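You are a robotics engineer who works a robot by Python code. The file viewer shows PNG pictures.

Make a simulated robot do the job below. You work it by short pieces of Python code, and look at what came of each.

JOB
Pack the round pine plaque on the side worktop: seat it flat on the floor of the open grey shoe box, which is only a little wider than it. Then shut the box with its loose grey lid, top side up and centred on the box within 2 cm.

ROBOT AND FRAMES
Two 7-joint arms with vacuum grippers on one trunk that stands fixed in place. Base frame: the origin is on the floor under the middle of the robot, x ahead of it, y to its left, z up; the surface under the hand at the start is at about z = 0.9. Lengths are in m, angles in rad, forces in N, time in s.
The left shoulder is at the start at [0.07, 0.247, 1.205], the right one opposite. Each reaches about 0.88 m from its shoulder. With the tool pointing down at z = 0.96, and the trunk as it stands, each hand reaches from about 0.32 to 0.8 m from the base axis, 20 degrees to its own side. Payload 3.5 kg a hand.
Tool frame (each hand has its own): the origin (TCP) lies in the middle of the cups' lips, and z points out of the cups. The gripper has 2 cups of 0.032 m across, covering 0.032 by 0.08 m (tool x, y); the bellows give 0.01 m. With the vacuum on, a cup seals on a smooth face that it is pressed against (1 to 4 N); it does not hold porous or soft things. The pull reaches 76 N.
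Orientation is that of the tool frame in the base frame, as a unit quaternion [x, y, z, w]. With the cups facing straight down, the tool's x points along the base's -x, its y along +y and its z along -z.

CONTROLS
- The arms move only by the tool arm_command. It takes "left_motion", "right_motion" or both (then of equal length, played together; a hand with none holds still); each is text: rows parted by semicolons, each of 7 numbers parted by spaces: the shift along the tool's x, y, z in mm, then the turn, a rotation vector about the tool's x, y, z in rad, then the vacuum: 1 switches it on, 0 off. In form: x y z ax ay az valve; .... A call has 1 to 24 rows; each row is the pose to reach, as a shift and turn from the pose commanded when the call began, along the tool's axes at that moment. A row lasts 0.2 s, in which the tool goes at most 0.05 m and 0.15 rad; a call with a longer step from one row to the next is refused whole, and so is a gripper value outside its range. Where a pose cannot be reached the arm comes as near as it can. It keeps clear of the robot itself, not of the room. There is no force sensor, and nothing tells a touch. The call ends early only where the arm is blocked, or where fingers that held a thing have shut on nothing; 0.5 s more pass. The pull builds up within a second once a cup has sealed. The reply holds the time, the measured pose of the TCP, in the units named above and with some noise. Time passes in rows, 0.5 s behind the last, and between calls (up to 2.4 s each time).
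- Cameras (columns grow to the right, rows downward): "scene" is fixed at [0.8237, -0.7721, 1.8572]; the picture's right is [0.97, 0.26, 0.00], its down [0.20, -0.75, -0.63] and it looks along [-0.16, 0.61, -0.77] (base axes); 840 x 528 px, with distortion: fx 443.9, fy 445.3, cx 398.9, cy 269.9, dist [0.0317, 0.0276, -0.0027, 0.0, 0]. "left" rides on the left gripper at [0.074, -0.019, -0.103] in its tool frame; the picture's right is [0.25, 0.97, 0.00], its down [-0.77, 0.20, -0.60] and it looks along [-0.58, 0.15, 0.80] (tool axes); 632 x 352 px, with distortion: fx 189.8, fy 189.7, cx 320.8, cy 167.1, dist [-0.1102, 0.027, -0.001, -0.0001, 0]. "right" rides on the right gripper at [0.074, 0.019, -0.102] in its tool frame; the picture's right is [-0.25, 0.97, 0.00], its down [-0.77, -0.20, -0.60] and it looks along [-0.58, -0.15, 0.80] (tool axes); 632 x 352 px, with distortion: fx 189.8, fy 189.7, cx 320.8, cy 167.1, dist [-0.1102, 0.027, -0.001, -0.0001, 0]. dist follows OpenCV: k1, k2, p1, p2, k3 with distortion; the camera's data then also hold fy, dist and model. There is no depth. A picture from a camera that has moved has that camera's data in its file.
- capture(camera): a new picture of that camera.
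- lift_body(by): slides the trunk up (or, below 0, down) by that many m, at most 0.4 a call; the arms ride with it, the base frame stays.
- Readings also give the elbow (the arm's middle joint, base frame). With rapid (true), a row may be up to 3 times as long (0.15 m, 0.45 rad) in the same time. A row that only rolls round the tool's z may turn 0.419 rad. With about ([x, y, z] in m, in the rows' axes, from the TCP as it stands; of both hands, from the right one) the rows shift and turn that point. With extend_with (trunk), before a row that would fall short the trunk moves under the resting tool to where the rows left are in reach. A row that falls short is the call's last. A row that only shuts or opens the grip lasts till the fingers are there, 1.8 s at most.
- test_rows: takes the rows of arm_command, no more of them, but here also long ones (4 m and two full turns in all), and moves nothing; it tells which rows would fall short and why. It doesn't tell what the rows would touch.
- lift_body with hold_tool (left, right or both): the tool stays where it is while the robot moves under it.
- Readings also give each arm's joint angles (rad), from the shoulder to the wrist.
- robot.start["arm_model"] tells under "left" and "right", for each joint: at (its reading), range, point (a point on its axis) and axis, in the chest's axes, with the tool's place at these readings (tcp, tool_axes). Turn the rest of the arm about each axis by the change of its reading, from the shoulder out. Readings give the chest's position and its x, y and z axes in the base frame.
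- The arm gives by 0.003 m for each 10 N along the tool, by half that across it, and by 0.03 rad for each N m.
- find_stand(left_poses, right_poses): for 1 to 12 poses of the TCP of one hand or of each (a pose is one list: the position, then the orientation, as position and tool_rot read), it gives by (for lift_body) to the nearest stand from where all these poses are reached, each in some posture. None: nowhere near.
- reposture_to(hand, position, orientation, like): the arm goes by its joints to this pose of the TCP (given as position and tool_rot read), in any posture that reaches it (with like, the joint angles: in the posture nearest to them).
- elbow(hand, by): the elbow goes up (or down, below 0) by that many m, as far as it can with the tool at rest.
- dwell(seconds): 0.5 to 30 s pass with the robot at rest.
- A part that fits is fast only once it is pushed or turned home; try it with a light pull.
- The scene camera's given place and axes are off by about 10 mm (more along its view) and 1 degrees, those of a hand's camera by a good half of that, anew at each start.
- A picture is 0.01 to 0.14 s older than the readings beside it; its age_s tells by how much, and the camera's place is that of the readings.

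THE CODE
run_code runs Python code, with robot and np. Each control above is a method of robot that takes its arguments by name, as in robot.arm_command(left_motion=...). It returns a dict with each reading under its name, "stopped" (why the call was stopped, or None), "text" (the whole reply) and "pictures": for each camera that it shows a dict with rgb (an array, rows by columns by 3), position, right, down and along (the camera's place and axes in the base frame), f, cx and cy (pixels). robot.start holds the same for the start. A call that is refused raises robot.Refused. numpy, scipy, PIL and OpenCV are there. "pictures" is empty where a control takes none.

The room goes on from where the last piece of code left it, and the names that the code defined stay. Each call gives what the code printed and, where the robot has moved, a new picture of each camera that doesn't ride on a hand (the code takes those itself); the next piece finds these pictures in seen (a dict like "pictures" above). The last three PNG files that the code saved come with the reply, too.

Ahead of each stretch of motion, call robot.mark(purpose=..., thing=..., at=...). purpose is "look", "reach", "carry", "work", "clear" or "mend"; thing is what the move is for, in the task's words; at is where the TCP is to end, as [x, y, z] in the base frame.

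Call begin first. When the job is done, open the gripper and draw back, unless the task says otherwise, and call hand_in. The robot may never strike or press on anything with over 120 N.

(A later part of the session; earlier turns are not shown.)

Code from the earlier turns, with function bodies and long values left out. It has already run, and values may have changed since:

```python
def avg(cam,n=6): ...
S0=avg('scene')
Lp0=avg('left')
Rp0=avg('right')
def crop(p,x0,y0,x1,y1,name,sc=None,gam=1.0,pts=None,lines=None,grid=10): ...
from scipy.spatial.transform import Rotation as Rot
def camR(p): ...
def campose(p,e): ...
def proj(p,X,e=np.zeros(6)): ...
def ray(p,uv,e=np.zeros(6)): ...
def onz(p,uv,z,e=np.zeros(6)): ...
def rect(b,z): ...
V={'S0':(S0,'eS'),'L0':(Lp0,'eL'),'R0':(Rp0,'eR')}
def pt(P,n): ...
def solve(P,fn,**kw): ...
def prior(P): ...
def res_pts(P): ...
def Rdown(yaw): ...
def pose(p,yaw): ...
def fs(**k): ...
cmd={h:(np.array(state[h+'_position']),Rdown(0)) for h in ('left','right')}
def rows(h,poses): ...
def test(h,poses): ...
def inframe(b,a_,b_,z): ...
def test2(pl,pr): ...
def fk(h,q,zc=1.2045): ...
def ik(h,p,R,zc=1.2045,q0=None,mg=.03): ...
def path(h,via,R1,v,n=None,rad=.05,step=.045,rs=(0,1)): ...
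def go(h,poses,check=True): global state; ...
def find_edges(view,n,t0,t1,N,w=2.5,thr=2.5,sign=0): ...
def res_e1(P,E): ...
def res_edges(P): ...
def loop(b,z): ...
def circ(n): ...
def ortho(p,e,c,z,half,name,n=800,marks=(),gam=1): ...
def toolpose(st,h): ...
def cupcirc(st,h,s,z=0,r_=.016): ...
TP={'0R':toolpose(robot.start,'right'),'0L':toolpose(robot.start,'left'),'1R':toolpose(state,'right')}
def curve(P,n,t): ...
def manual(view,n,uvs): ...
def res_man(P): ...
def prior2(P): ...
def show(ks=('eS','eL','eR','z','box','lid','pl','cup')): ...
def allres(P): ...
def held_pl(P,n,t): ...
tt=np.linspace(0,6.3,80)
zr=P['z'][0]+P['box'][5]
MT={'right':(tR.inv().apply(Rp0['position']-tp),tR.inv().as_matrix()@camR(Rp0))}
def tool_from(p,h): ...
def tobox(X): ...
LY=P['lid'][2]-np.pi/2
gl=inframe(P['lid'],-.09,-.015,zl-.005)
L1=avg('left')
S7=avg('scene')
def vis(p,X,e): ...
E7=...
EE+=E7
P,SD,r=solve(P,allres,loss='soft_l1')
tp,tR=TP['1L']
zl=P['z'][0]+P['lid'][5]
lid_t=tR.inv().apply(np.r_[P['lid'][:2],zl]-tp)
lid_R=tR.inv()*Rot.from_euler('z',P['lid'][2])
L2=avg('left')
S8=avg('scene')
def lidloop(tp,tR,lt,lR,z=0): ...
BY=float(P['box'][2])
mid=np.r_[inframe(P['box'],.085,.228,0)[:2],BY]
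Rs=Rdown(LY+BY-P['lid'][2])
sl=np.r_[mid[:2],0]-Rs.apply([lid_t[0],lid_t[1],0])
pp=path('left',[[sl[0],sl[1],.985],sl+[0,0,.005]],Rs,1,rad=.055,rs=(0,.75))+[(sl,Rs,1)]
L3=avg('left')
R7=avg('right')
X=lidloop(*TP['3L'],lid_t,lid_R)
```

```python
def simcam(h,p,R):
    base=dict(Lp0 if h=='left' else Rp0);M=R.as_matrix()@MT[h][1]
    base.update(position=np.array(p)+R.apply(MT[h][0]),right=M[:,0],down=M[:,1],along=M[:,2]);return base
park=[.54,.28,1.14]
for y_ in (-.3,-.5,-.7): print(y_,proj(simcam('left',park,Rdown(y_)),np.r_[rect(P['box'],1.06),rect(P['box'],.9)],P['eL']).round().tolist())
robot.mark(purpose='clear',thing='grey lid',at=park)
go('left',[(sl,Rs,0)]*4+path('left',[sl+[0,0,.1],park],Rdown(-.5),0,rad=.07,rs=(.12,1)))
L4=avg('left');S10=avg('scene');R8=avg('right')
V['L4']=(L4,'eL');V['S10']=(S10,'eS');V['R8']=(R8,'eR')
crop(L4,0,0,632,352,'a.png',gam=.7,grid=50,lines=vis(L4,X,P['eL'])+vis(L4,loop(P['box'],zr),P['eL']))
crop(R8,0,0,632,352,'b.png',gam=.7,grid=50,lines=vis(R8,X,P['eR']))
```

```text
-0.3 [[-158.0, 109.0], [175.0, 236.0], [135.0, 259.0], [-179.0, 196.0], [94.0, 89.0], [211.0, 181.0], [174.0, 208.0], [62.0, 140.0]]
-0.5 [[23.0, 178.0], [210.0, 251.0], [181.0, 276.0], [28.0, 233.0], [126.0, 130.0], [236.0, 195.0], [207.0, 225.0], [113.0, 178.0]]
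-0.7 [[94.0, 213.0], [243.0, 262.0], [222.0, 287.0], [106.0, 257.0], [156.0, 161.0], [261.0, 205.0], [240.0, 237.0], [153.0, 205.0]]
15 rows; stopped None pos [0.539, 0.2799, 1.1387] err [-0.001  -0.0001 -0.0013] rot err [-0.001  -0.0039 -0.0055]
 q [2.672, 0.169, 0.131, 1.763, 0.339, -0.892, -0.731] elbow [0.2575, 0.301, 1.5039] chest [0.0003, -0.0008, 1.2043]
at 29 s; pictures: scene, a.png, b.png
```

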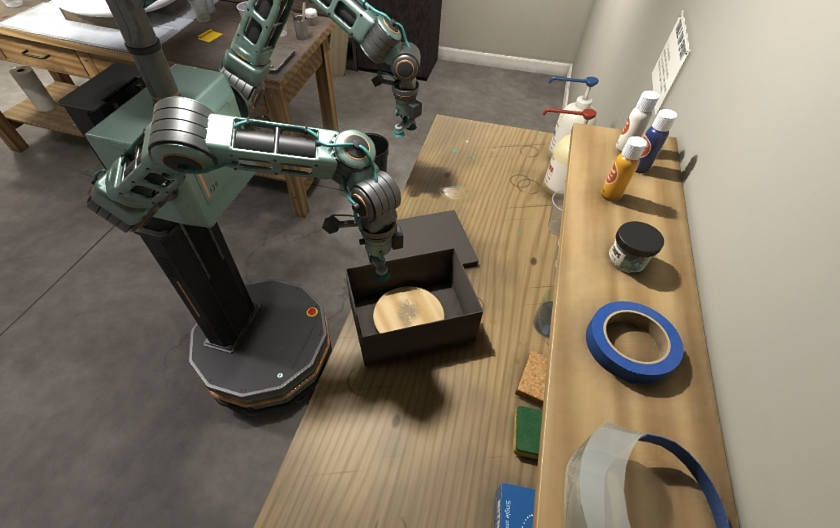

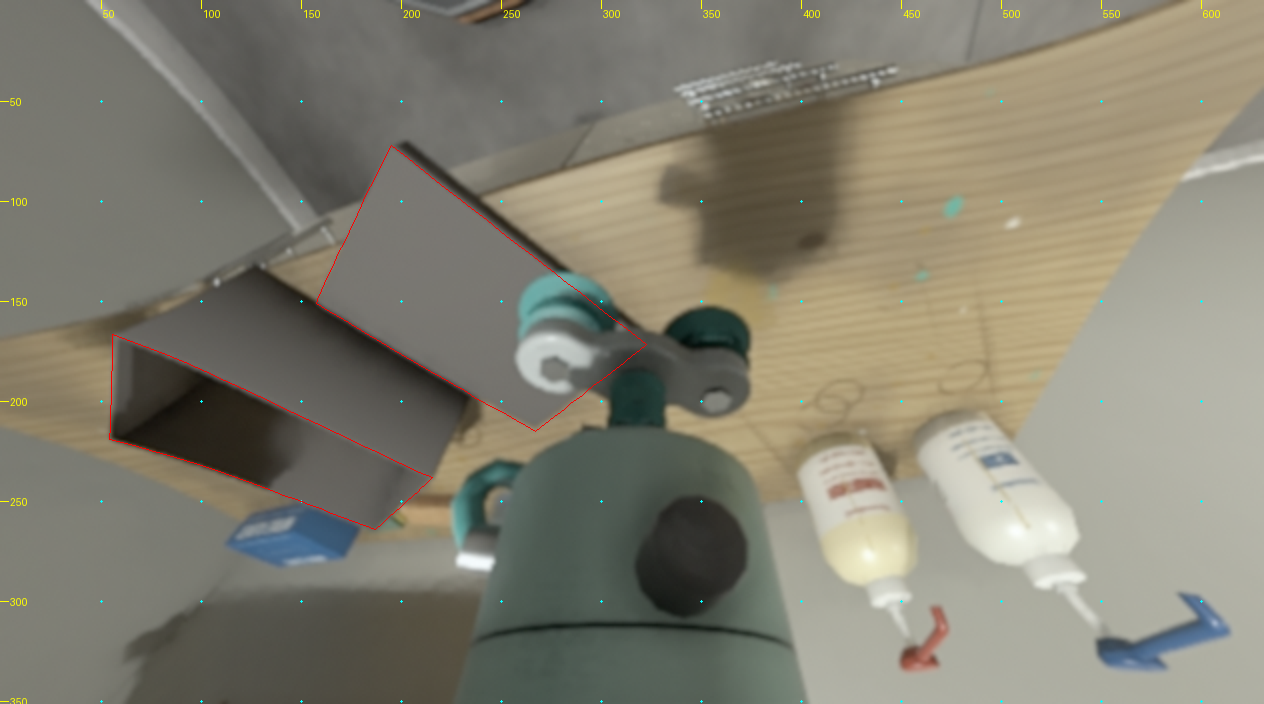

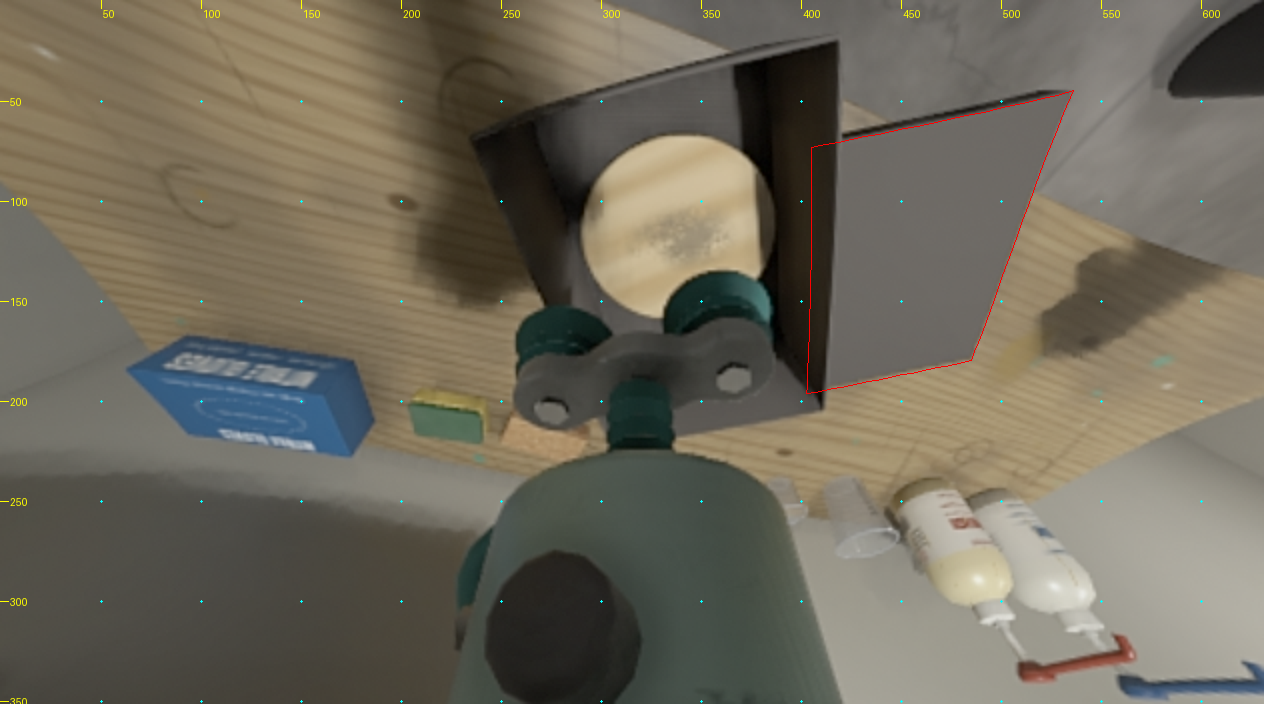

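```python
P['lid2']=np.r_[X[::20].mean(0)[:2],np.arctan2(*(X[20]-X[0])[[1,0]])]
def pt(P,n):
    z=P['z'][0]
    if n[0]=='m': return np.r_[P[n],z]
    if n[0]=='h':   # lid in the air: h t/b corner key
        g=P[n[3:]];c=rect(np.r_[0,0,0,P['lid'][3:5]],0 if n[1]=='t' else -P['lid'][5])[int(n[2])]
        return g[:3]+Rot.from_euler('ZYX',g[3:6]).apply(c)
    b=P['box'] if n[0]=='b' else P['lid'] if n[0]=='l' else np.r_[P['lid2'],P['lid'][3:]]
    return rect(b,z+(b[5] if n[1]=='t' else 0))[int(n[2])]
def addE(specs,w=2.5):
    out=[]
    for v_,es in specs:
        for e in es:
            k=e.split();out.append(find_edges(v_,(k[0],k[1]),*([float(k[2]),float(k[3])] if len(k)>2 else [.08,.92]),20,w=w))
    return out
def rep(Es):
    for E in Es:
        if len(E[2]): x=res_e1(P,E);print(E[0],E[1],len(x),round(np.median(x),2),round(x.std(),2))
E8=addE([('L4',['kt3 kt0 .05 .4','kt2 kt3','kt1 kt2 .6 .95','kb0 kb1 .05 .5','bt2 bt3','bb1 bt1']),('R8',['kt0 kt1','kt1 kt2 .05 .8','kb3 kb0 .35 .9']),('S10',['kt0 kt1 .5 .95','kt1 kt2'])])
EE+=E8
P,SD,r=solve(P,allres,loss='soft_l1');show(('eL','z','box','lid','lid2'));rep(E8)
gr=inframe(P['lid2'],-.04,-.015,.9195);RY=float(P['lid2'][2])
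robot.mark(purpose='reach',thing='grey lid',at=[float(x) for x in gr])
pp=path('right',[[gr[0],gr[1],1.11],gr+[0,0,.007]],Rdown(RY),0,rad=.1)+[(gr,Rdown(RY),1)]*3
print([(round(tobox(p)[0,1],3),round(p[2],3)) for p,R,v in pp])
go('right',pp)
R9=avg('right');TP['9R']=tool_from(R9,'right');V['R9']=(R9,'eR')
crop(R9,0,0,632,352,'a.png',gam=.7,grid=50,lines=vis(R9,loop(np.r_[P['lid2'],P['lid'][3:]],zl),P['eR']))
crop(R9,245,120,400,230,'b.png',gam=.6,lines=[proj(R9,curve(P,('cup','9R',s),tt),P['eR']) for s in (1,-1)])
```

```text
eL [ 0.0047  0.0004 -0.0019 -0.0024 -0.0113  0.0028] [0.0003 0.0015 0.0019 0.0009 0.0007 0.0008]
z [0.9004] [0.0024]
box [ 0.6876 -0.1643  0.5436  0.2783  0.1966  0.1291] [0.0002 0.0002 0.001  0.0003 0.0002 0.0004]
lid [0.7558 0.5786 0.1962 0.29   0.2102 0.0248] [0.0003 0.0004 0.0022 0.0004 0.0006 0.0005]
lid2 [0.6419 0.0755 0.5364] [0.0004 0.0003 0.003 ]
L4 ('kt3', 'kt0') 20 0.1 0.19
L4 ('kt2', 'kt3') 20 0.13 0.28
L4 ('kt1', 'kt2') 20 -0.16 0.21
L4 ('kb0', 'kb1') 20 -0.21 0.09
L4 ('bt2', 'bt3') 19 0.24 0.48
L4 ('bb1', 'bt1') 20 0.3 0.45
R8 ('kt0', 'kt1') 20 0.27 0.12
R8 ('kt1', 'kt2') 20 -0.15 0.17
R8 ('kb3', 'kb0') 20 -0.15 0.11
S10 ('kt0', 'kt1') 20 -0.0 0.09
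S10 ('kt1', 'kt2') 20 0.19 0.1
[(np.float64(-0.005), np.float64(1.157)), (np.float64(0.021), np.float64(1.152)), (np.float64(0.057), np.float64(1.144)), (np.float64(0.093), np.float64(1.136)), (np.float64(0.129), np.float64(1.128)), (np.float64(0.163), np.float64(1.115)), (np.float64(0.192), np.float64(1.09)), (np.float64(0.209), np.float64(1.053)), (np.float64(0.214), np.float64(1.012)), (np.float64(0.214), np.float64(0.971)), (np.float64(0.214), np.float64(0.941)), (np.float64(0.214), np.float64(0.926)), (np.float64(0.214), np.float64(0.92)), (np.float64(0.214), np.float64(0.92)), (np.float64(0.214), np.float64(0.92))]
15 rows; stopped None pos [0.6165, 0.04, 0.9219] err [ 0.0013 -0.0021  0.0024] rot err [-0.0033 -0.003  -0.0023]
 q [1.85, -0.312, 0.681, 0.942, 0.833, -0.75, -0.681] elbow [0.3979, -0.1152, 1.2743] chest [0.0005, -0.0001, 1.2041]
at 32 s; pictures: scene, a.png, b.png
```

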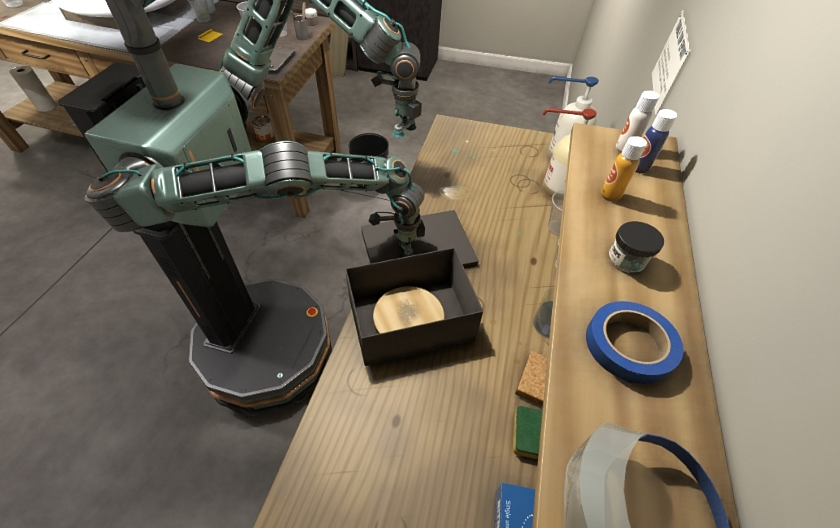

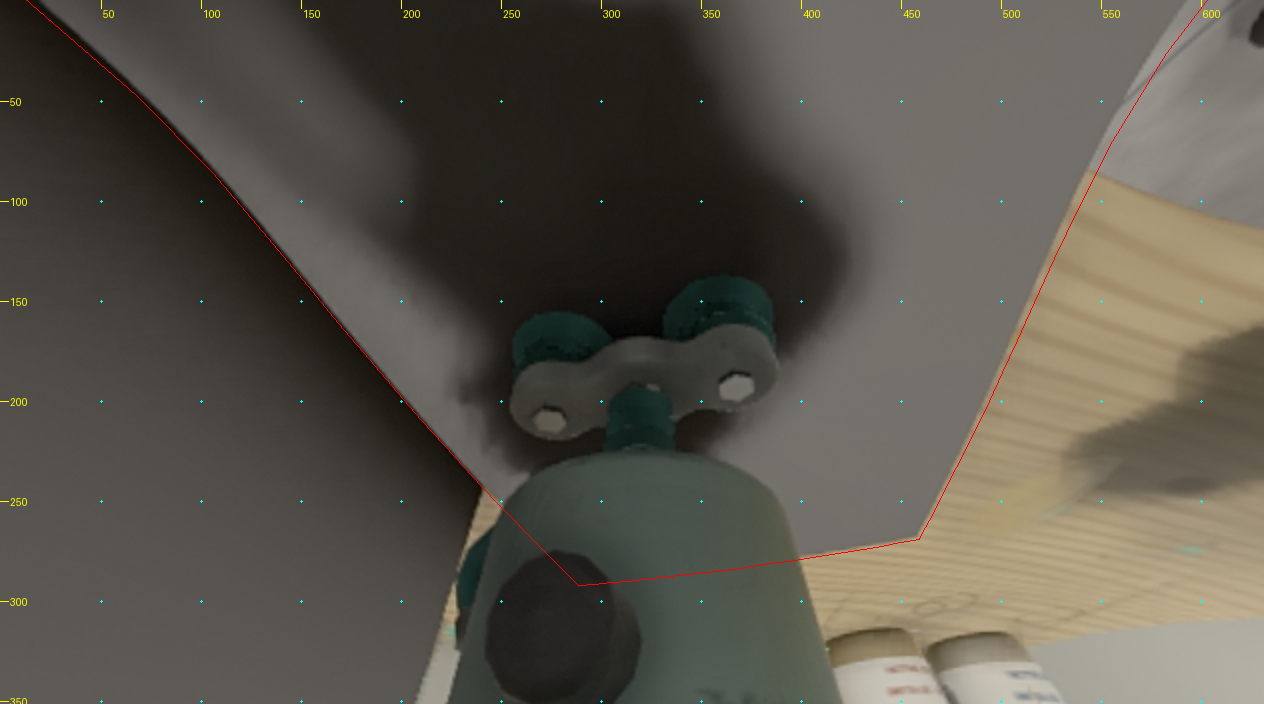

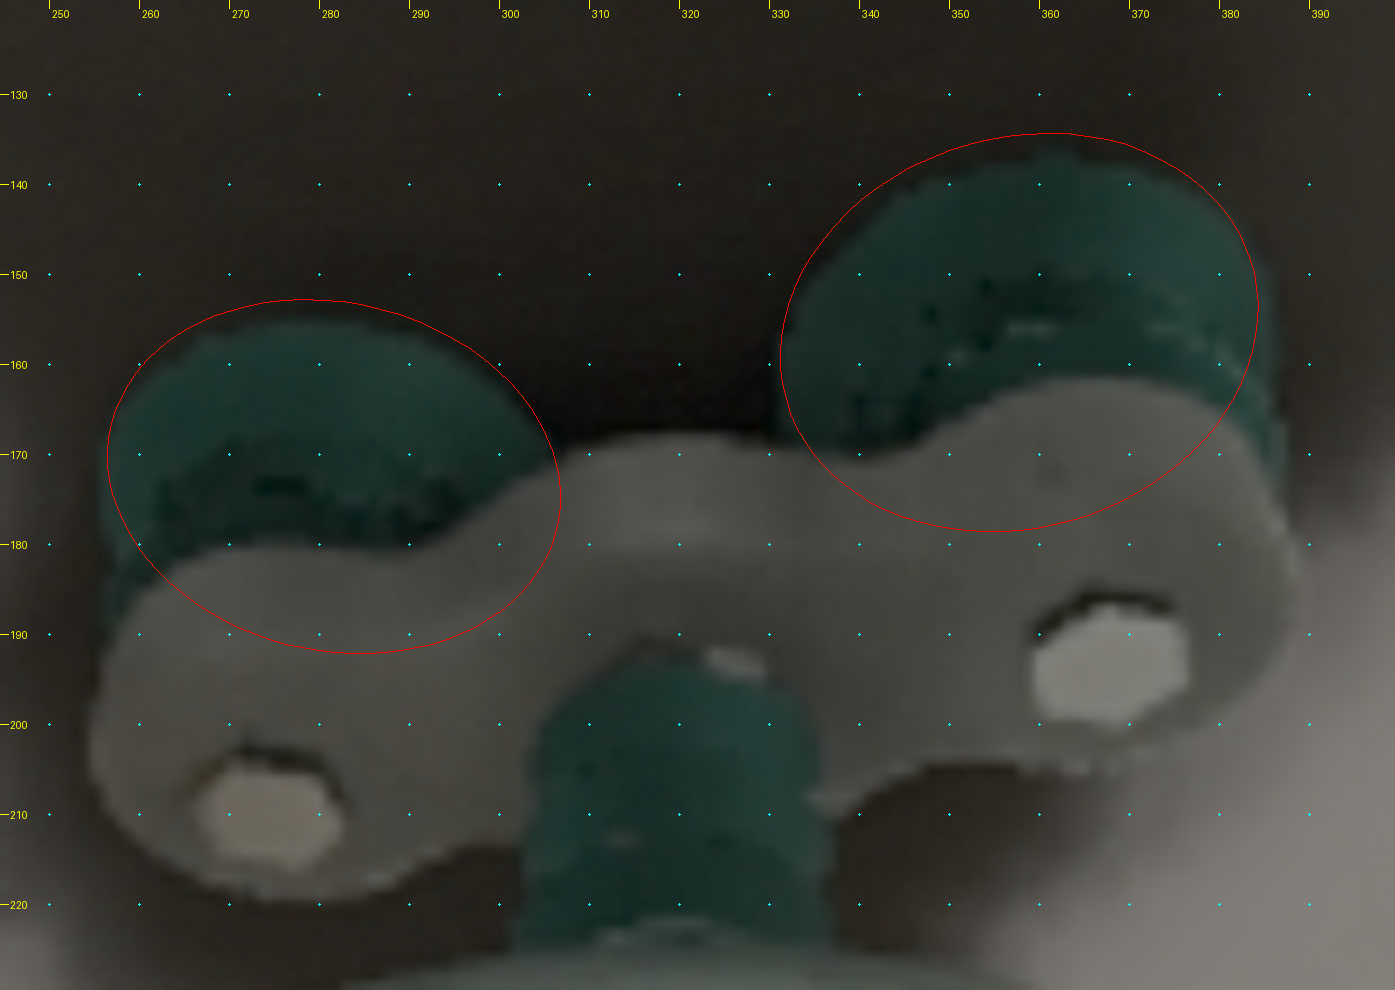

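```python
E9=addE([('R9',['kt0 kt1 .25 .95','kt1 kt2 .03 .3','kt2 kt3 .35 .75'])],w=6);EE+=E9
P,SD,r=solve(P,allres,loss='soft_l1');show(('eR','z','box','lid','lid2'));rep(E9)
tp,tR=TP['9R'];zl=P['z'][0]+P['lid'][5];zr=P['z'][0]+P['box'][5]
lid_t=tR.inv().apply(np.r_[P['lid2'][:2],zl]-tp);lid_R=tR.inv()*Rot.from_euler('z',P['lid2'][2]);print(lid_t)
Rt=Rot.from_euler('z',P['box'][2])*lid_R.inv();tg=np.r_[P['box'][:2],zr+.003]-Rt.apply(lid_t);print(tg)
robot.mark(purpose='carry',thing='grey lid',at=[float(x) for x in tg])
pp=path('right',[[gr[0],gr[1],1.10],[tg[0],tg[1],1.10],[tg[0],tg[1],1.064]],Rt,1,rad=.05,step=.04)
print([(round(float(tobox(lidloop(p,R,lid_t,lid_R))[:,1].min()-.0983),3),round(float(p[2]-.022-zr),3)) for p,R,v in pp])
go('right',pp)
```

```text
eR [-0.001   0.0018  0.0097  0.0076  0.0141 -0.002 ] [0.0002 0.0015 0.0019 0.0009 0.0006 0.0007]
z [0.9004] [0.0024]
box [ 0.6876 -0.1646  0.5439  0.2786  0.1967  0.1293] [0.0002 0.0002 0.001  0.0003 0.0002 0.0004]
lid [0.7562 0.5778 0.1964 0.2906 0.2106 0.0234] [0.0003 0.0004 0.0022 0.0004 0.0005 0.0005]
lid2 [0.6425 0.0748 0.5349] [0.0003 0.0002 0.002 ]
R9 ('kt0', 'kt1') 19 -0.17 0.16
R9 ('kt1', 'kt2') 20 -0.11 0.2
R9 ('kt2', 'kt3') 20 -0.06 0.81
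[-0.0392  0.0169 -0.0031]
[ 0.6629 -0.1994  1.0296]
[(0.026, -0.118), (0.026, -0.091), (0.026, -0.052), (0.026, -0.014), (0.022, 0.024), (-0.005, 0.047), (-0.041, 0.048), (-0.077, 0.048), (-0.113, 0.048), (-0.149, 0.048), (-0.184, 0.044), (-0.202, 0.026), (-0.204, 0.012)]
13 rows; stopped None pos [0.661, -0.1999, 1.0639] err [-0.0019 -0.0005 -0.0001] rot err [-0.0008  0.0004  0.001 ]
 q [2.173, 0.094, 0.489, 1.162, 0.799, -0.922, -1.011] elbow [0.3773, -0.265, 1.3874] chest [0.0009, 0.0002, 1.2037]
at 35 s; pictures: scene
```

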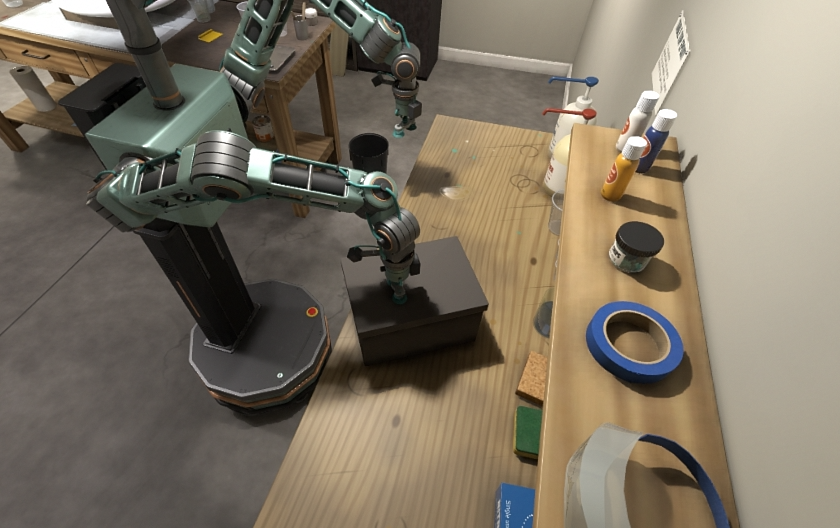

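```python
Ra=avg('right');Sa=avg('scene');La=avg('left');TP['aR']=tool_from(Ra,'right')
V['Ra']=(Ra,'eR');V['Sa']=(Sa,'eS');V['La']=(La,'eL')
tp,tR=TP['aR'];P['A']=np.r_[tp+tR.apply(lid_t),(tR*lid_R).as_euler('ZYX')];print(P['A'],P['box'])
def hloop(k,tb): return np.concatenate([np.linspace(pt(P,'h%s%d%s'%(tb,i,k)),pt(P,'h%s%d%s'%(tb,(i+1)%4,k)),20) for i in range(4)])
crop(Ra,0,0,632,352,'a.png',gam=.7,grid=50,lines=vis(Ra,hloop('A','t'),P['eR']))
crop(La,0,110,270,310,'b.png',gam=.6,grid=20,lines=vis(La,hloop('A','t'),P['eL']))
crop(Sa,330,215,505,375,'c.png',gam=.6,lines=[proj(Sa,hloop('A','t'),P['eS'])])
```

```text
[ 0.6871 -0.1656  1.0677  0.5436 -0.0002  0.0005] [ 0.6876 -0.1646  0.5439  0.2786  0.1967  0.1293]
at 35 s; pictures: a.png, b.png, c.png
```

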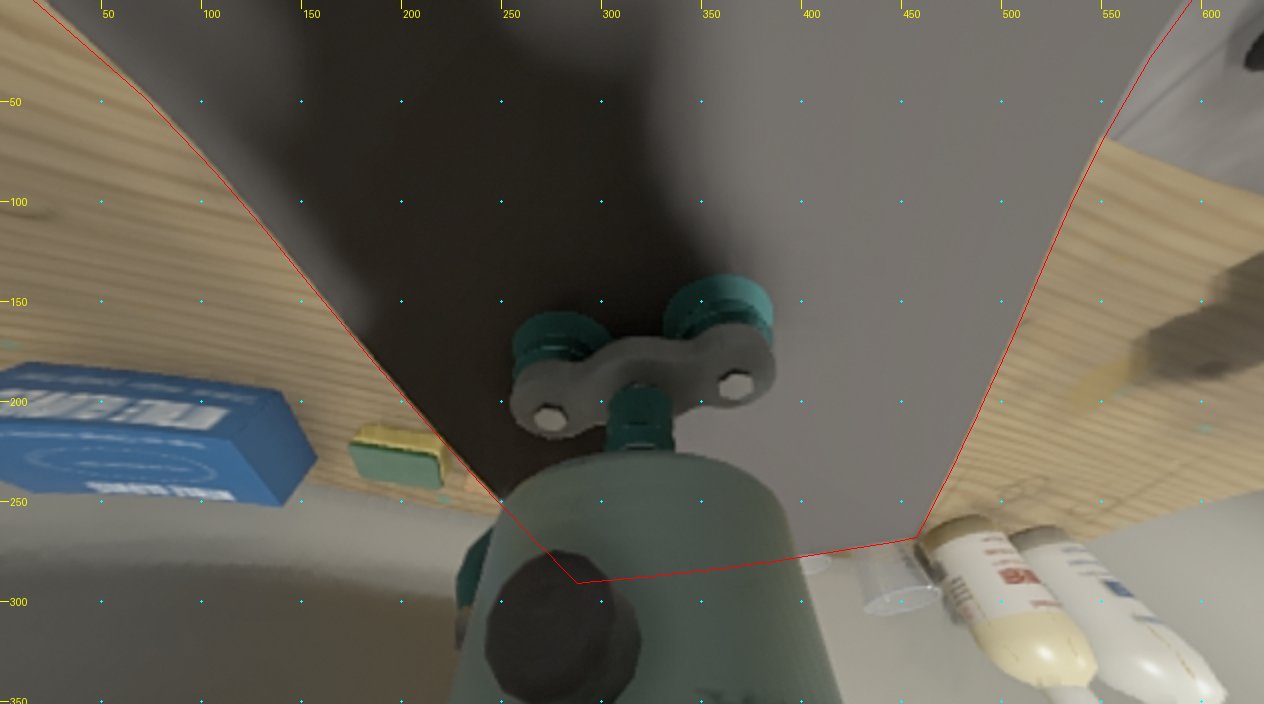

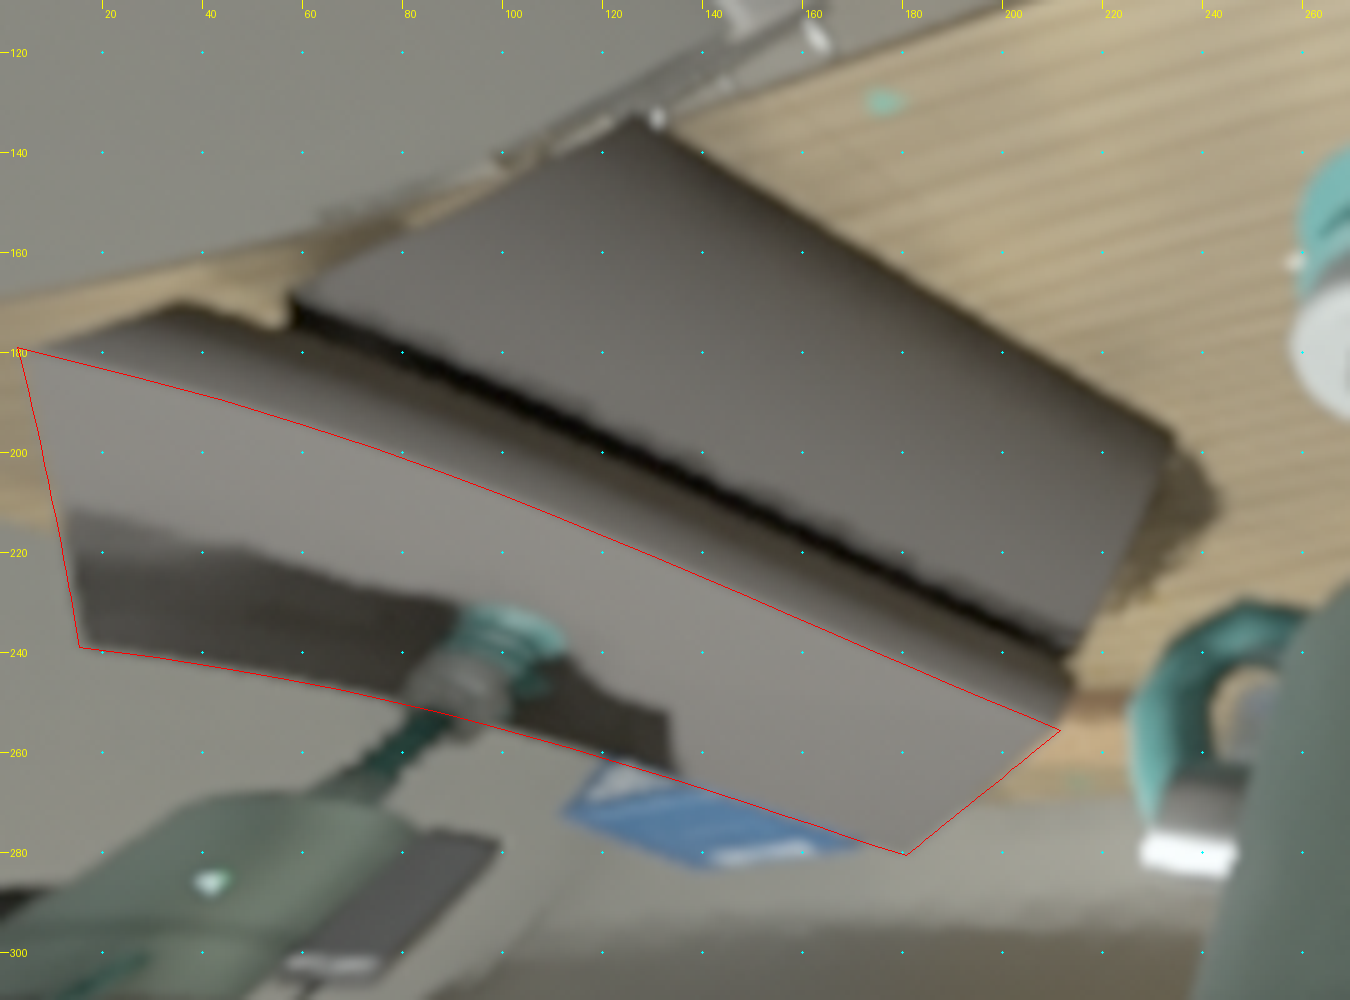

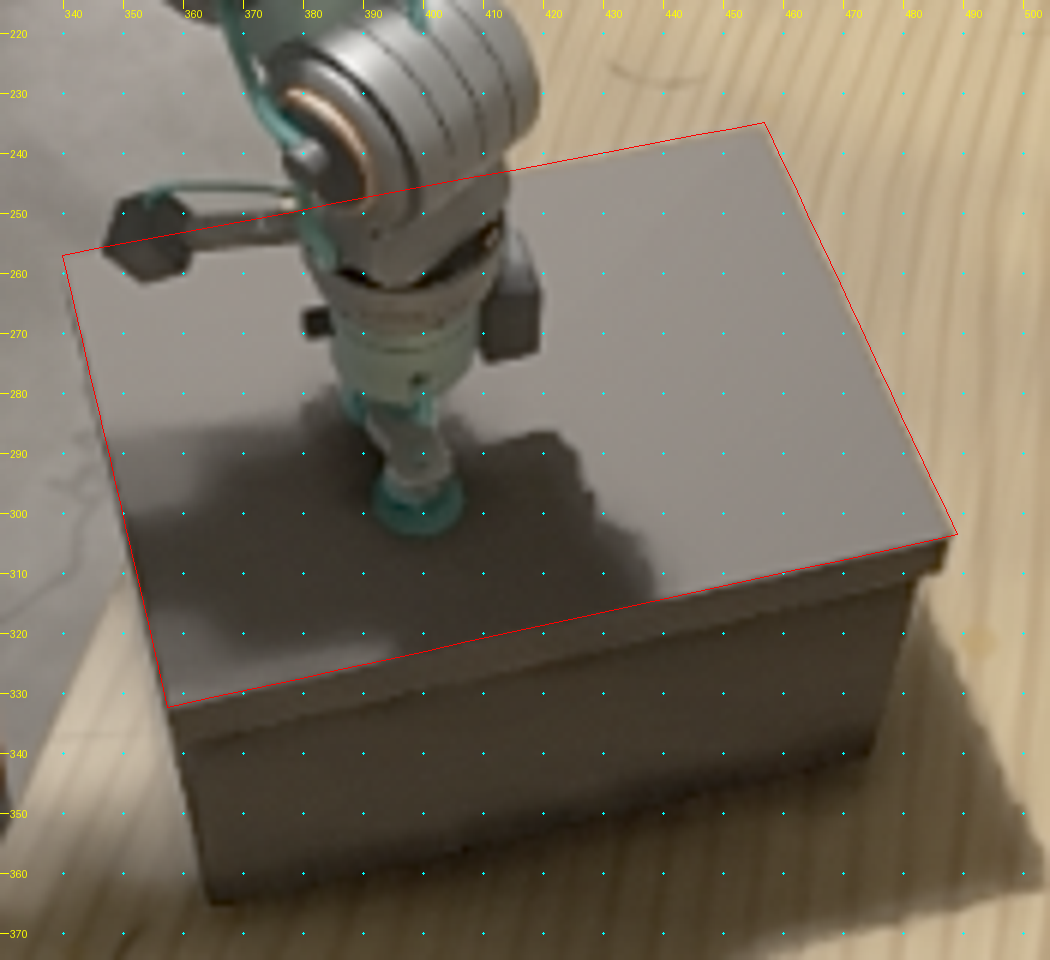

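```python
EA=addE([('Ra',['ht0A ht1A .25 .95','ht1A ht2A .03 .3','ht2A ht3A .35 .75'])],w=6)+addE([('Sa',['ht0A ht1A .68 .95','ht1A ht2A','ht2A ht3A .04 .35','ht3A ht0A .1 .4']),
   ('La',['ht1A ht2A','ht2A ht3A .75 .97','ht2A ht3A .15 .45','ht3A ht0A .05 .45','ht0A hb0A .3 .9','ht1A hb1A .2 .8','bb0 bt0','bb1 bt1 .6 .9','bb0 bb1'])],w=2.5)
EE+=EA
P,SD,r=solve(P,allres,loss='soft_l1');show(('z','box','lid','A'));rep(EA)
print(tobox([pt(P,'hb%dA'%i) for i in range(4)]))
print(TP['aR'][0]-cmd['right'][0])
```

```text
z [0.9001] [0.0024]
box [ 0.6876 -0.1646  0.544   0.2784  0.1966  0.1296] [0.0002 0.0002 0.0009 0.0003 0.0002 0.0004]
lid [0.756  0.5775 0.1953 0.2897 0.2096 0.0241] [0.0002 0.0004 0.0021 0.0003 0.0003 0.0004]
A [ 0.6867 -0.1664  1.0673  0.5415 -0.0018  0.0032] [0.0003 0.0003 0.0024 0.0019 0.0014 0.0022]
Ra ('ht0A', 'ht1A') 19 0.05 1.03
Ra ('ht1A', 'ht2A') 20 -0.27 1.58
Ra ('ht2A', 'ht3A') 20 -0.19 0.46
Sa ('ht0A', 'ht1A') 20 -0.12 0.11
Sa ('ht1A', 'ht2A') 20 0.07 0.13
Sa ('ht2A', 'ht3A') 20 0.02 0.08
Sa ('ht3A', 'ht0A') 20 0.46 0.13
La ('ht1A', 'ht2A') 19 0.17 0.42
La ('ht2A', 'ht3A') 20 0.08 0.1
La ('ht2A', 'ht3A') 19 0.13 0.21
La ('ht3A', 'ht0A') 20 0.03 0.14
La ('ht0A', 'hb0A') 20 -0.35 0.12
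La ('ht1A', 'hb1A') 20 0.24 0.15
La ('bb0', 'bt0') 20 -0.08 0.4
La ('bb1', 'bt1') 20 -0.13 0.6
La ('bb0', 'bb1') 20 -0.07 0.1
[[-0.1462  0.1042  1.0433]
 [ 0.1435  0.1034  1.0438]
 [ 0.143  -0.1061  1.0431]
 [-0.1467 -0.1054  1.0426]]
[-0.0005 -0.001   0.0006]
at 35 s; pictures: none, as the robot has not moved
```

```python
tg=np.r_[cmd['right'][0][:2]+[.0008,.0015],1.027];Rt=Rot.from_euler('z',.002)*cmd['right'][1]
robot.mark(purpose='carry',thing='grey lid',at=[float(x) for x in tg])
go('right',[([tg[0],tg[1],z],Rt,1) for z in (1.059,1.052,1.044,1.036,1.030,1.027)])
Rb=avg('right');Sb=avg('scene');Lb=avg('left');TP['bR']=tool_from(Rb,'right')
V['Rb']=(Rb,'eR');V['Sb']=(Sb,'eS');V['Lb']=(Lb,'eL')
P['B']=P['A'].copy();P['B'][:3]+=TP['bR'][0]-TP['aR'][0]
def lidE(k,s,l,r_=None):
    f=lambda L:[x.replace('A',k) for x in L]
    out=addE([(s,f(['ht0A ht1A .68 .95','ht1A ht2A','ht2A ht3A .04 .35','ht3A ht0A .1 .4'])),(l,f(['ht1A ht2A','ht2A ht3A .75 .97','ht2A ht3A .15 .45','ht3A ht0A .05 .45','ht0A hb0A .3 .9','ht1A hb1A .2 .8']))],w=2.5)
    if r_: out+=addE([(r_,f(['ht0A ht1A .25 .95','ht1A ht2A .03 .3','ht2A ht3A .35 .75']))],w=4)
    return out
EB=lidE('B','Sb','Lb','Rb');EE+=EB
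P,SD,r=solve(P,allres,loss='soft_l1');show(('z','box','B'));rep(EB)
crop(Lb,0,110,270,310,'b.png',gam=.6,grid=20)
crop(Sb,330,215,505,375,'c.png',gam=.6)
```

```text
6 rows; stopped None pos [0.6626, -0.1966, 1.0314] err [-0.0011  0.0013  0.0044] rot err [-0.0002 -0.0015 -0.001 ]
 q [2.105, 0.103, 0.527, 1.154, 0.815, -0.85, -1.016] elbow [0.3933, -0.2692, 1.3637] chest [-0.0014, 0.0, 1.2057]
z [0.8997] [0.0024]
box [ 0.6876 -0.1646  0.5441  0.2784  0.1966  0.1296] [0.0002 0.0002 0.0009 0.0003 0.0002 0.0004]
B [ 0.686  -0.1625  1.0329  0.5435 -0.0014 -0.0044] [0.0003 0.0003 0.0024 0.0019 0.0014 0.0024]
Sb ('ht0B', 'ht1B') 20 -0.15 0.11
Sb ('ht1B', 'ht2B') 20 0.78 0.13
Sb ('ht2B', 'ht3B') 20 0.23 0.08
Sb ('ht3B', 'ht0B') 20 0.1 0.08
Lb ('ht1B', 'ht2B') 16 0.27 0.47
Lb ('ht2B', 'ht3B') 20 0.09 0.1
Lb ('ht2B', 'ht3B') 20 0.48 0.67
Lb ('ht3B', 'ht0B') 20 -0.03 0.1
Lb ('ht0B', 'hb0B') 4 0.53 0.41
Lb ('ht1B', 'hb1B') 20 0.23 0.08
Rb ('ht0B', 'ht1B') 20 -0.07 0.13
Rb ('ht1B', 'ht2B') 20 0.02 0.2
Rb ('ht2B', 'ht3B') 20 -0.2 0.15
at 36 s; pictures: scene, b.png, c.png
```

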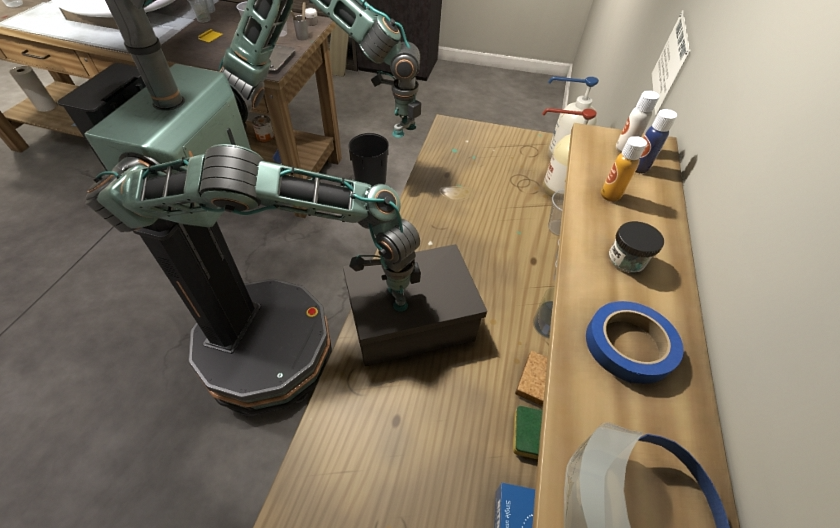

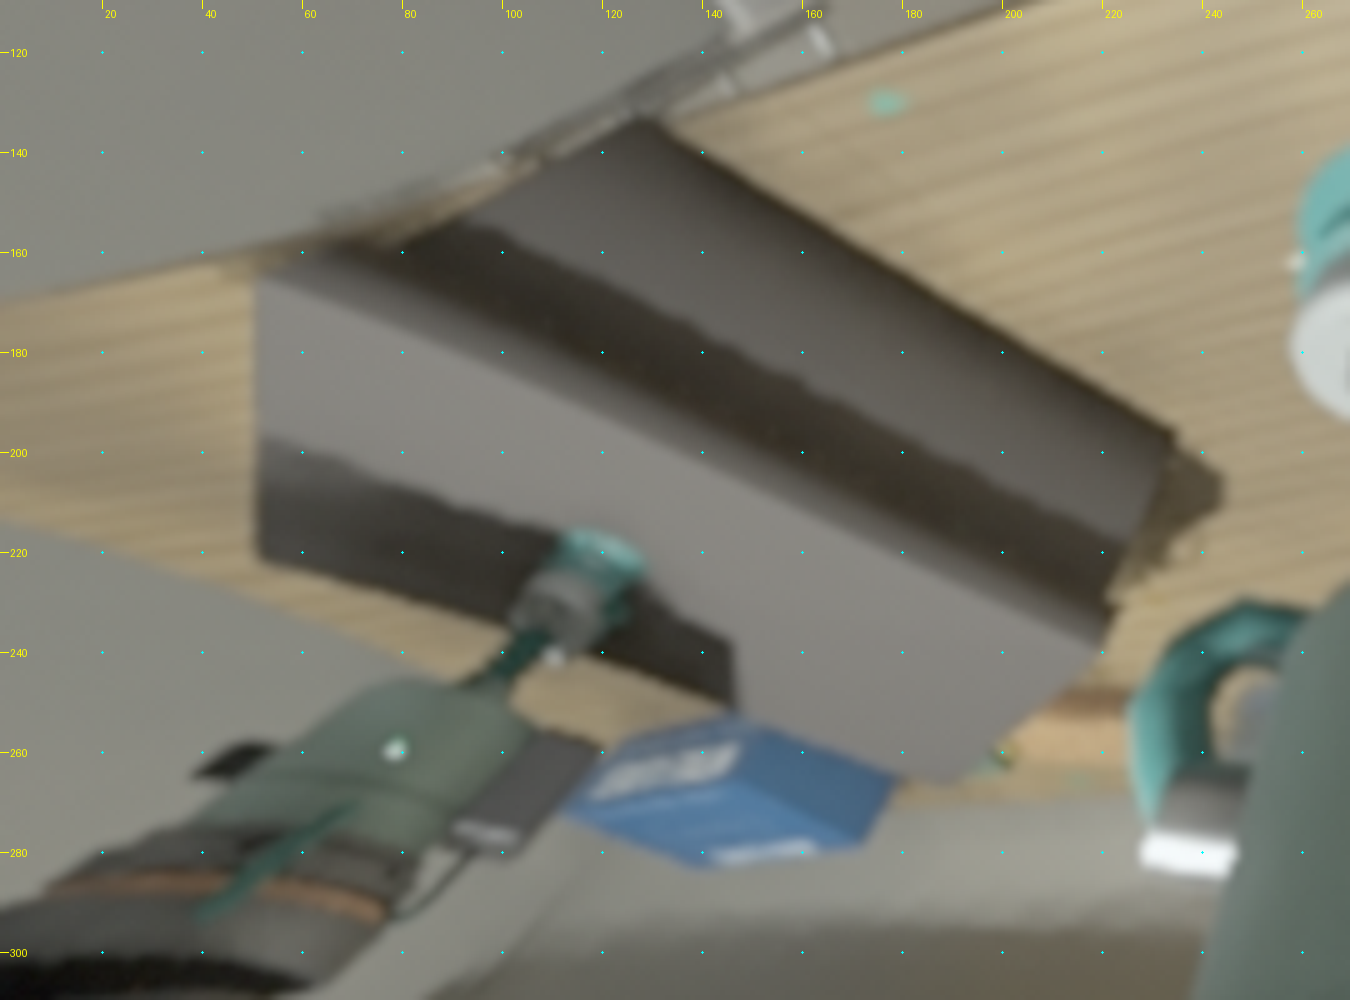

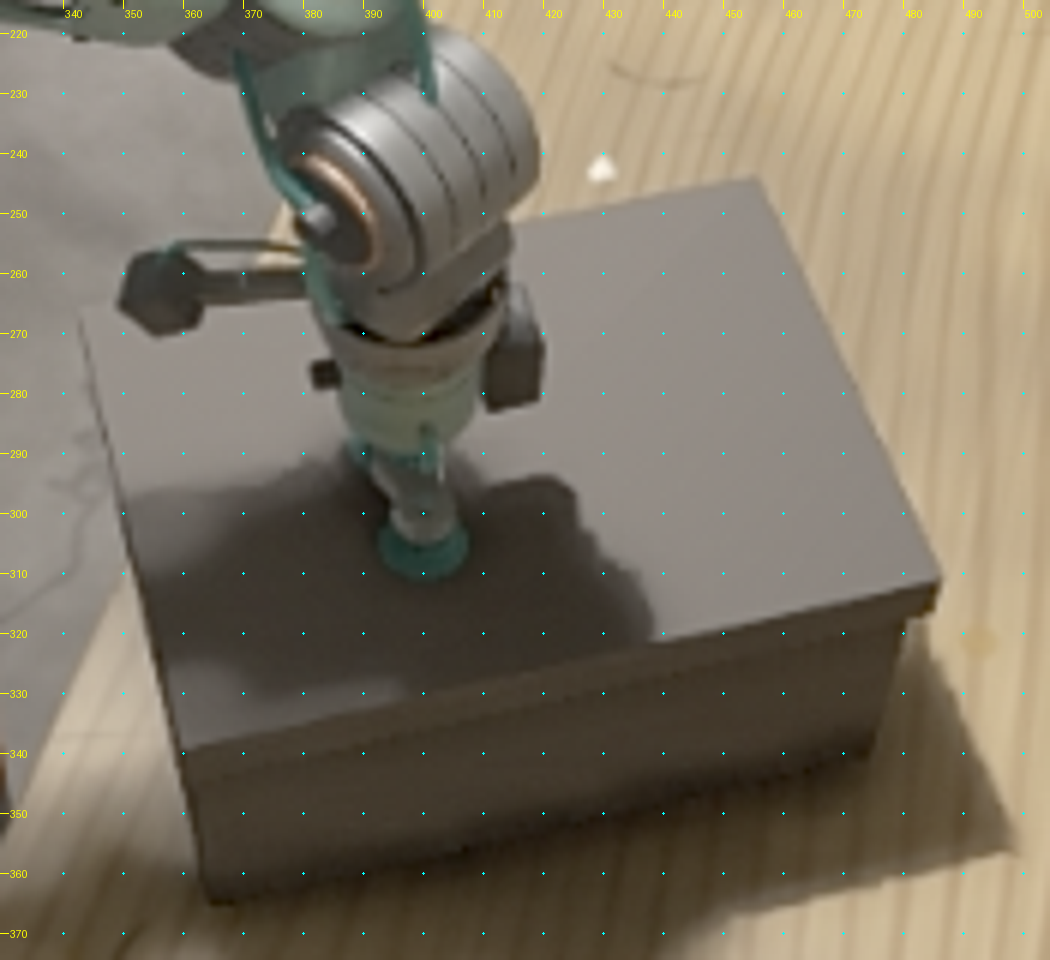

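```python
end=[.55,-.27,1.2]
robot.mark(purpose='clear',thing='grey lid',at=end)
go('right',[(tg,Rt,0)]*4+path('right',[tg+[0,0,.09],end],Rt,0,rad=.06))
Sc=avg('scene');Lc=avg('left');Rc=avg('right');V['Sc']=(Sc,'eS');V['Lc']=(Lc,'eL');V['Rc']=(Rc,'eR')
P['C']=P['B'].copy()
EC=lidE('C','Sc','Lc')+addE([('Rc',['ht0C ht1C .05 .3','ht2C ht3C .7 .95'])]);EE+=EC
P,SD,r=solve(P,allres,loss='soft_l1');show(('z','box','C'));rep(EC)
print('off centre',P['C'][:2]-P['box'][:2],'top over rim',P['C'][2]-P['z'][0]-P['box'][5])
rep(addE([('Sc',['bt2 bb2 .35 .9','bb0 bb3 .75 .95']),('Lc',['bb0 bb1'])]))
crop(Rc,0,0,632,352,'a.png',gam=.7,grid=50);crop(Sc,330,215,505,375,'c.png',gam=.6)
```

```text
12 rows; stopped None pos [0.5465, -0.2719, 1.1996] err [-0.0035 -0.0019 -0.0004] rot err [ 0.0023 -0.0029  0.0009]
 q [2.623, 0.318, 0.494, 1.585, 0.974, -0.958, -1.108] elbow [0.2659, -0.3435, 1.4911] chest [0.0007, -0.0006, 1.2042]
z [0.8996] [0.0024]
box [ 0.6876 -0.1646  0.5442  0.2784  0.1966  0.1295] [0.0002 0.0002 0.0009 0.0003 0.0002 0.0004]
C [ 0.6869 -0.1639  1.0336  0.5517 -0.0121 -0.0114] [0.0003 0.0003 0.0024 0.0021 0.0025 0.0036]
Sc ('ht0C', 'ht1C') 20 -0.13 0.14
Sc ('ht1C', 'ht2C') 20 0.34 0.22
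Sc ('ht2C', 'ht3C') 20 0.27 0.17
Sc ('ht3C', 'ht0C') 20 0.46 0.09
Lc ('ht1C', 'ht2C') 16 0.32 0.44
Lc ('ht2C', 'ht3C') 20 0.43 0.24
Lc ('ht2C', 'ht3C') 18 -0.18 0.36
Lc ('ht3C', 'ht0C') 20 -0.24 0.13
Lc ('ht0C', 'hb0C') 11 2.4 0.12
Lc ('ht1C', 'hb1C') 20 -0.34 0.08
Rc ('ht0C', 'ht1C') 20 -0.01 0.34
Rc ('ht2C', 'ht3C') 13 0.24 0.87
off centre [-0.0007  0.0007] top over rim 0.00440567243696921
Sc ('bt2', 'bb2') 20 0.05 0.09
Sc ('bb0', 'bb3') 20 0.2 0.08
Lc ('bb0', 'bb1') 20 -0.7 0.09
at 40 s; pictures: scene, a.png, c.png
```

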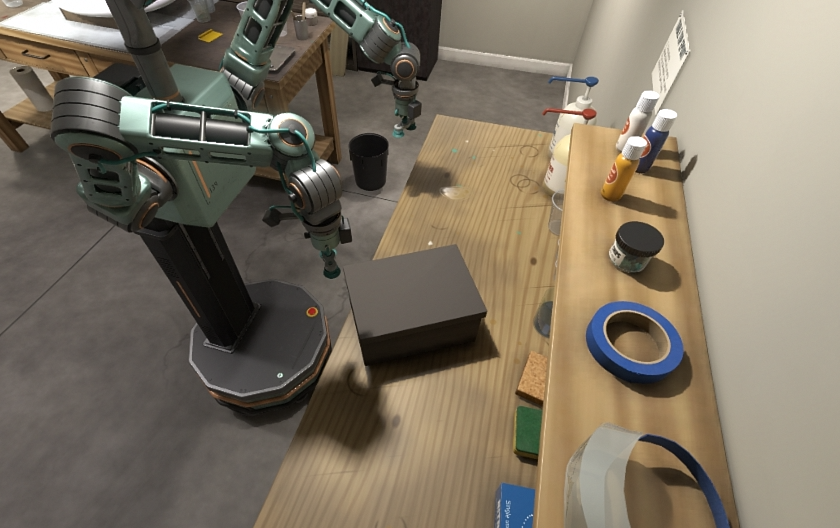

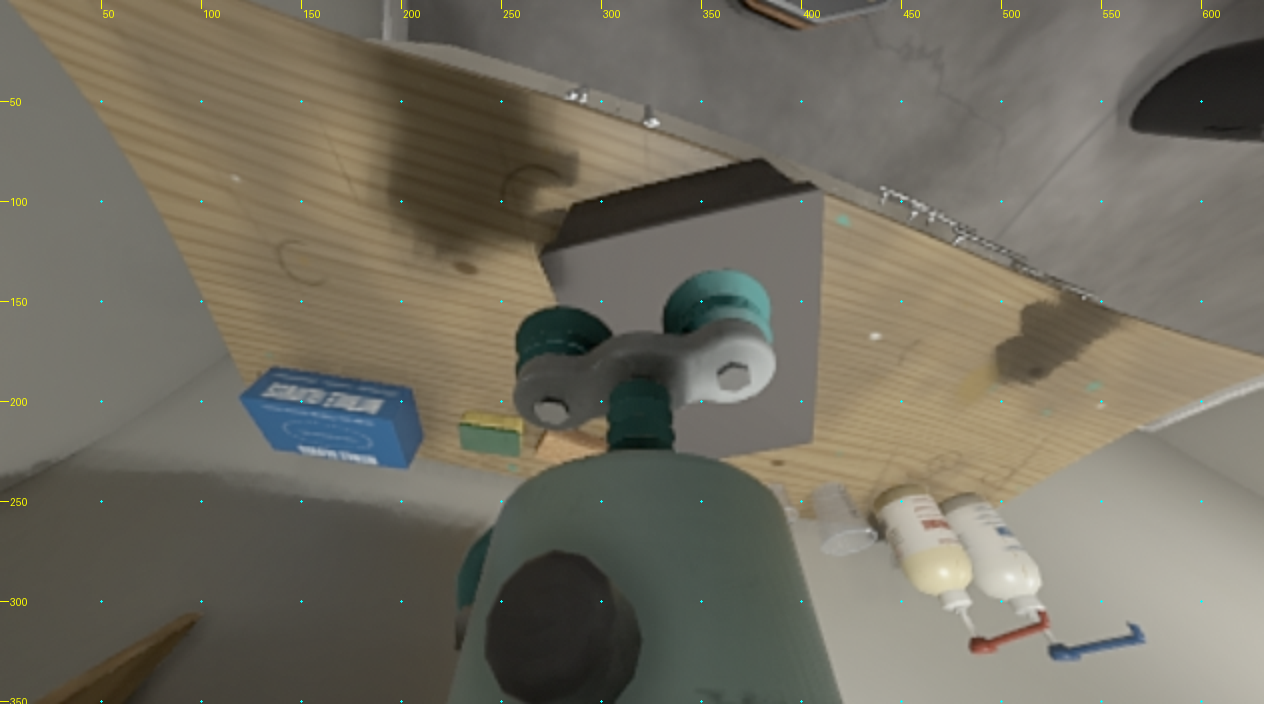

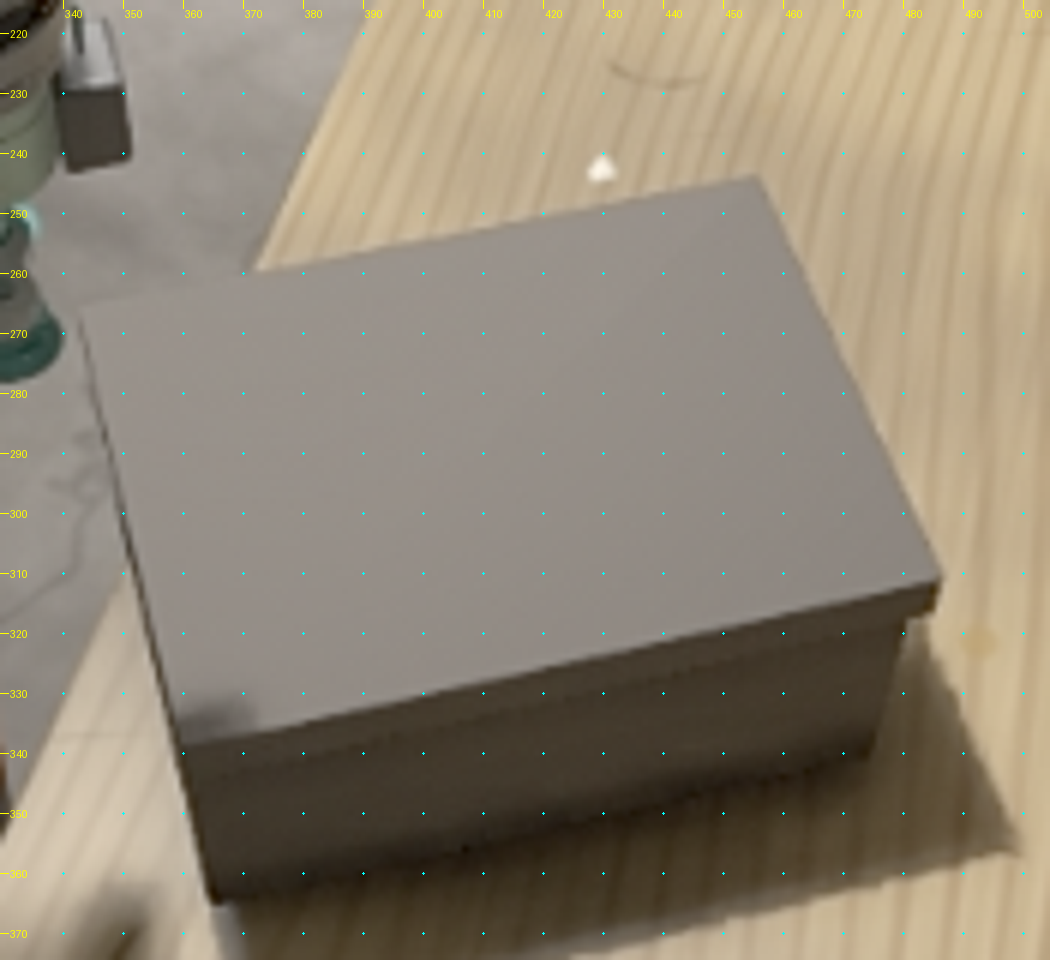

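Request:
hand_in()

```text
Handed in.
```

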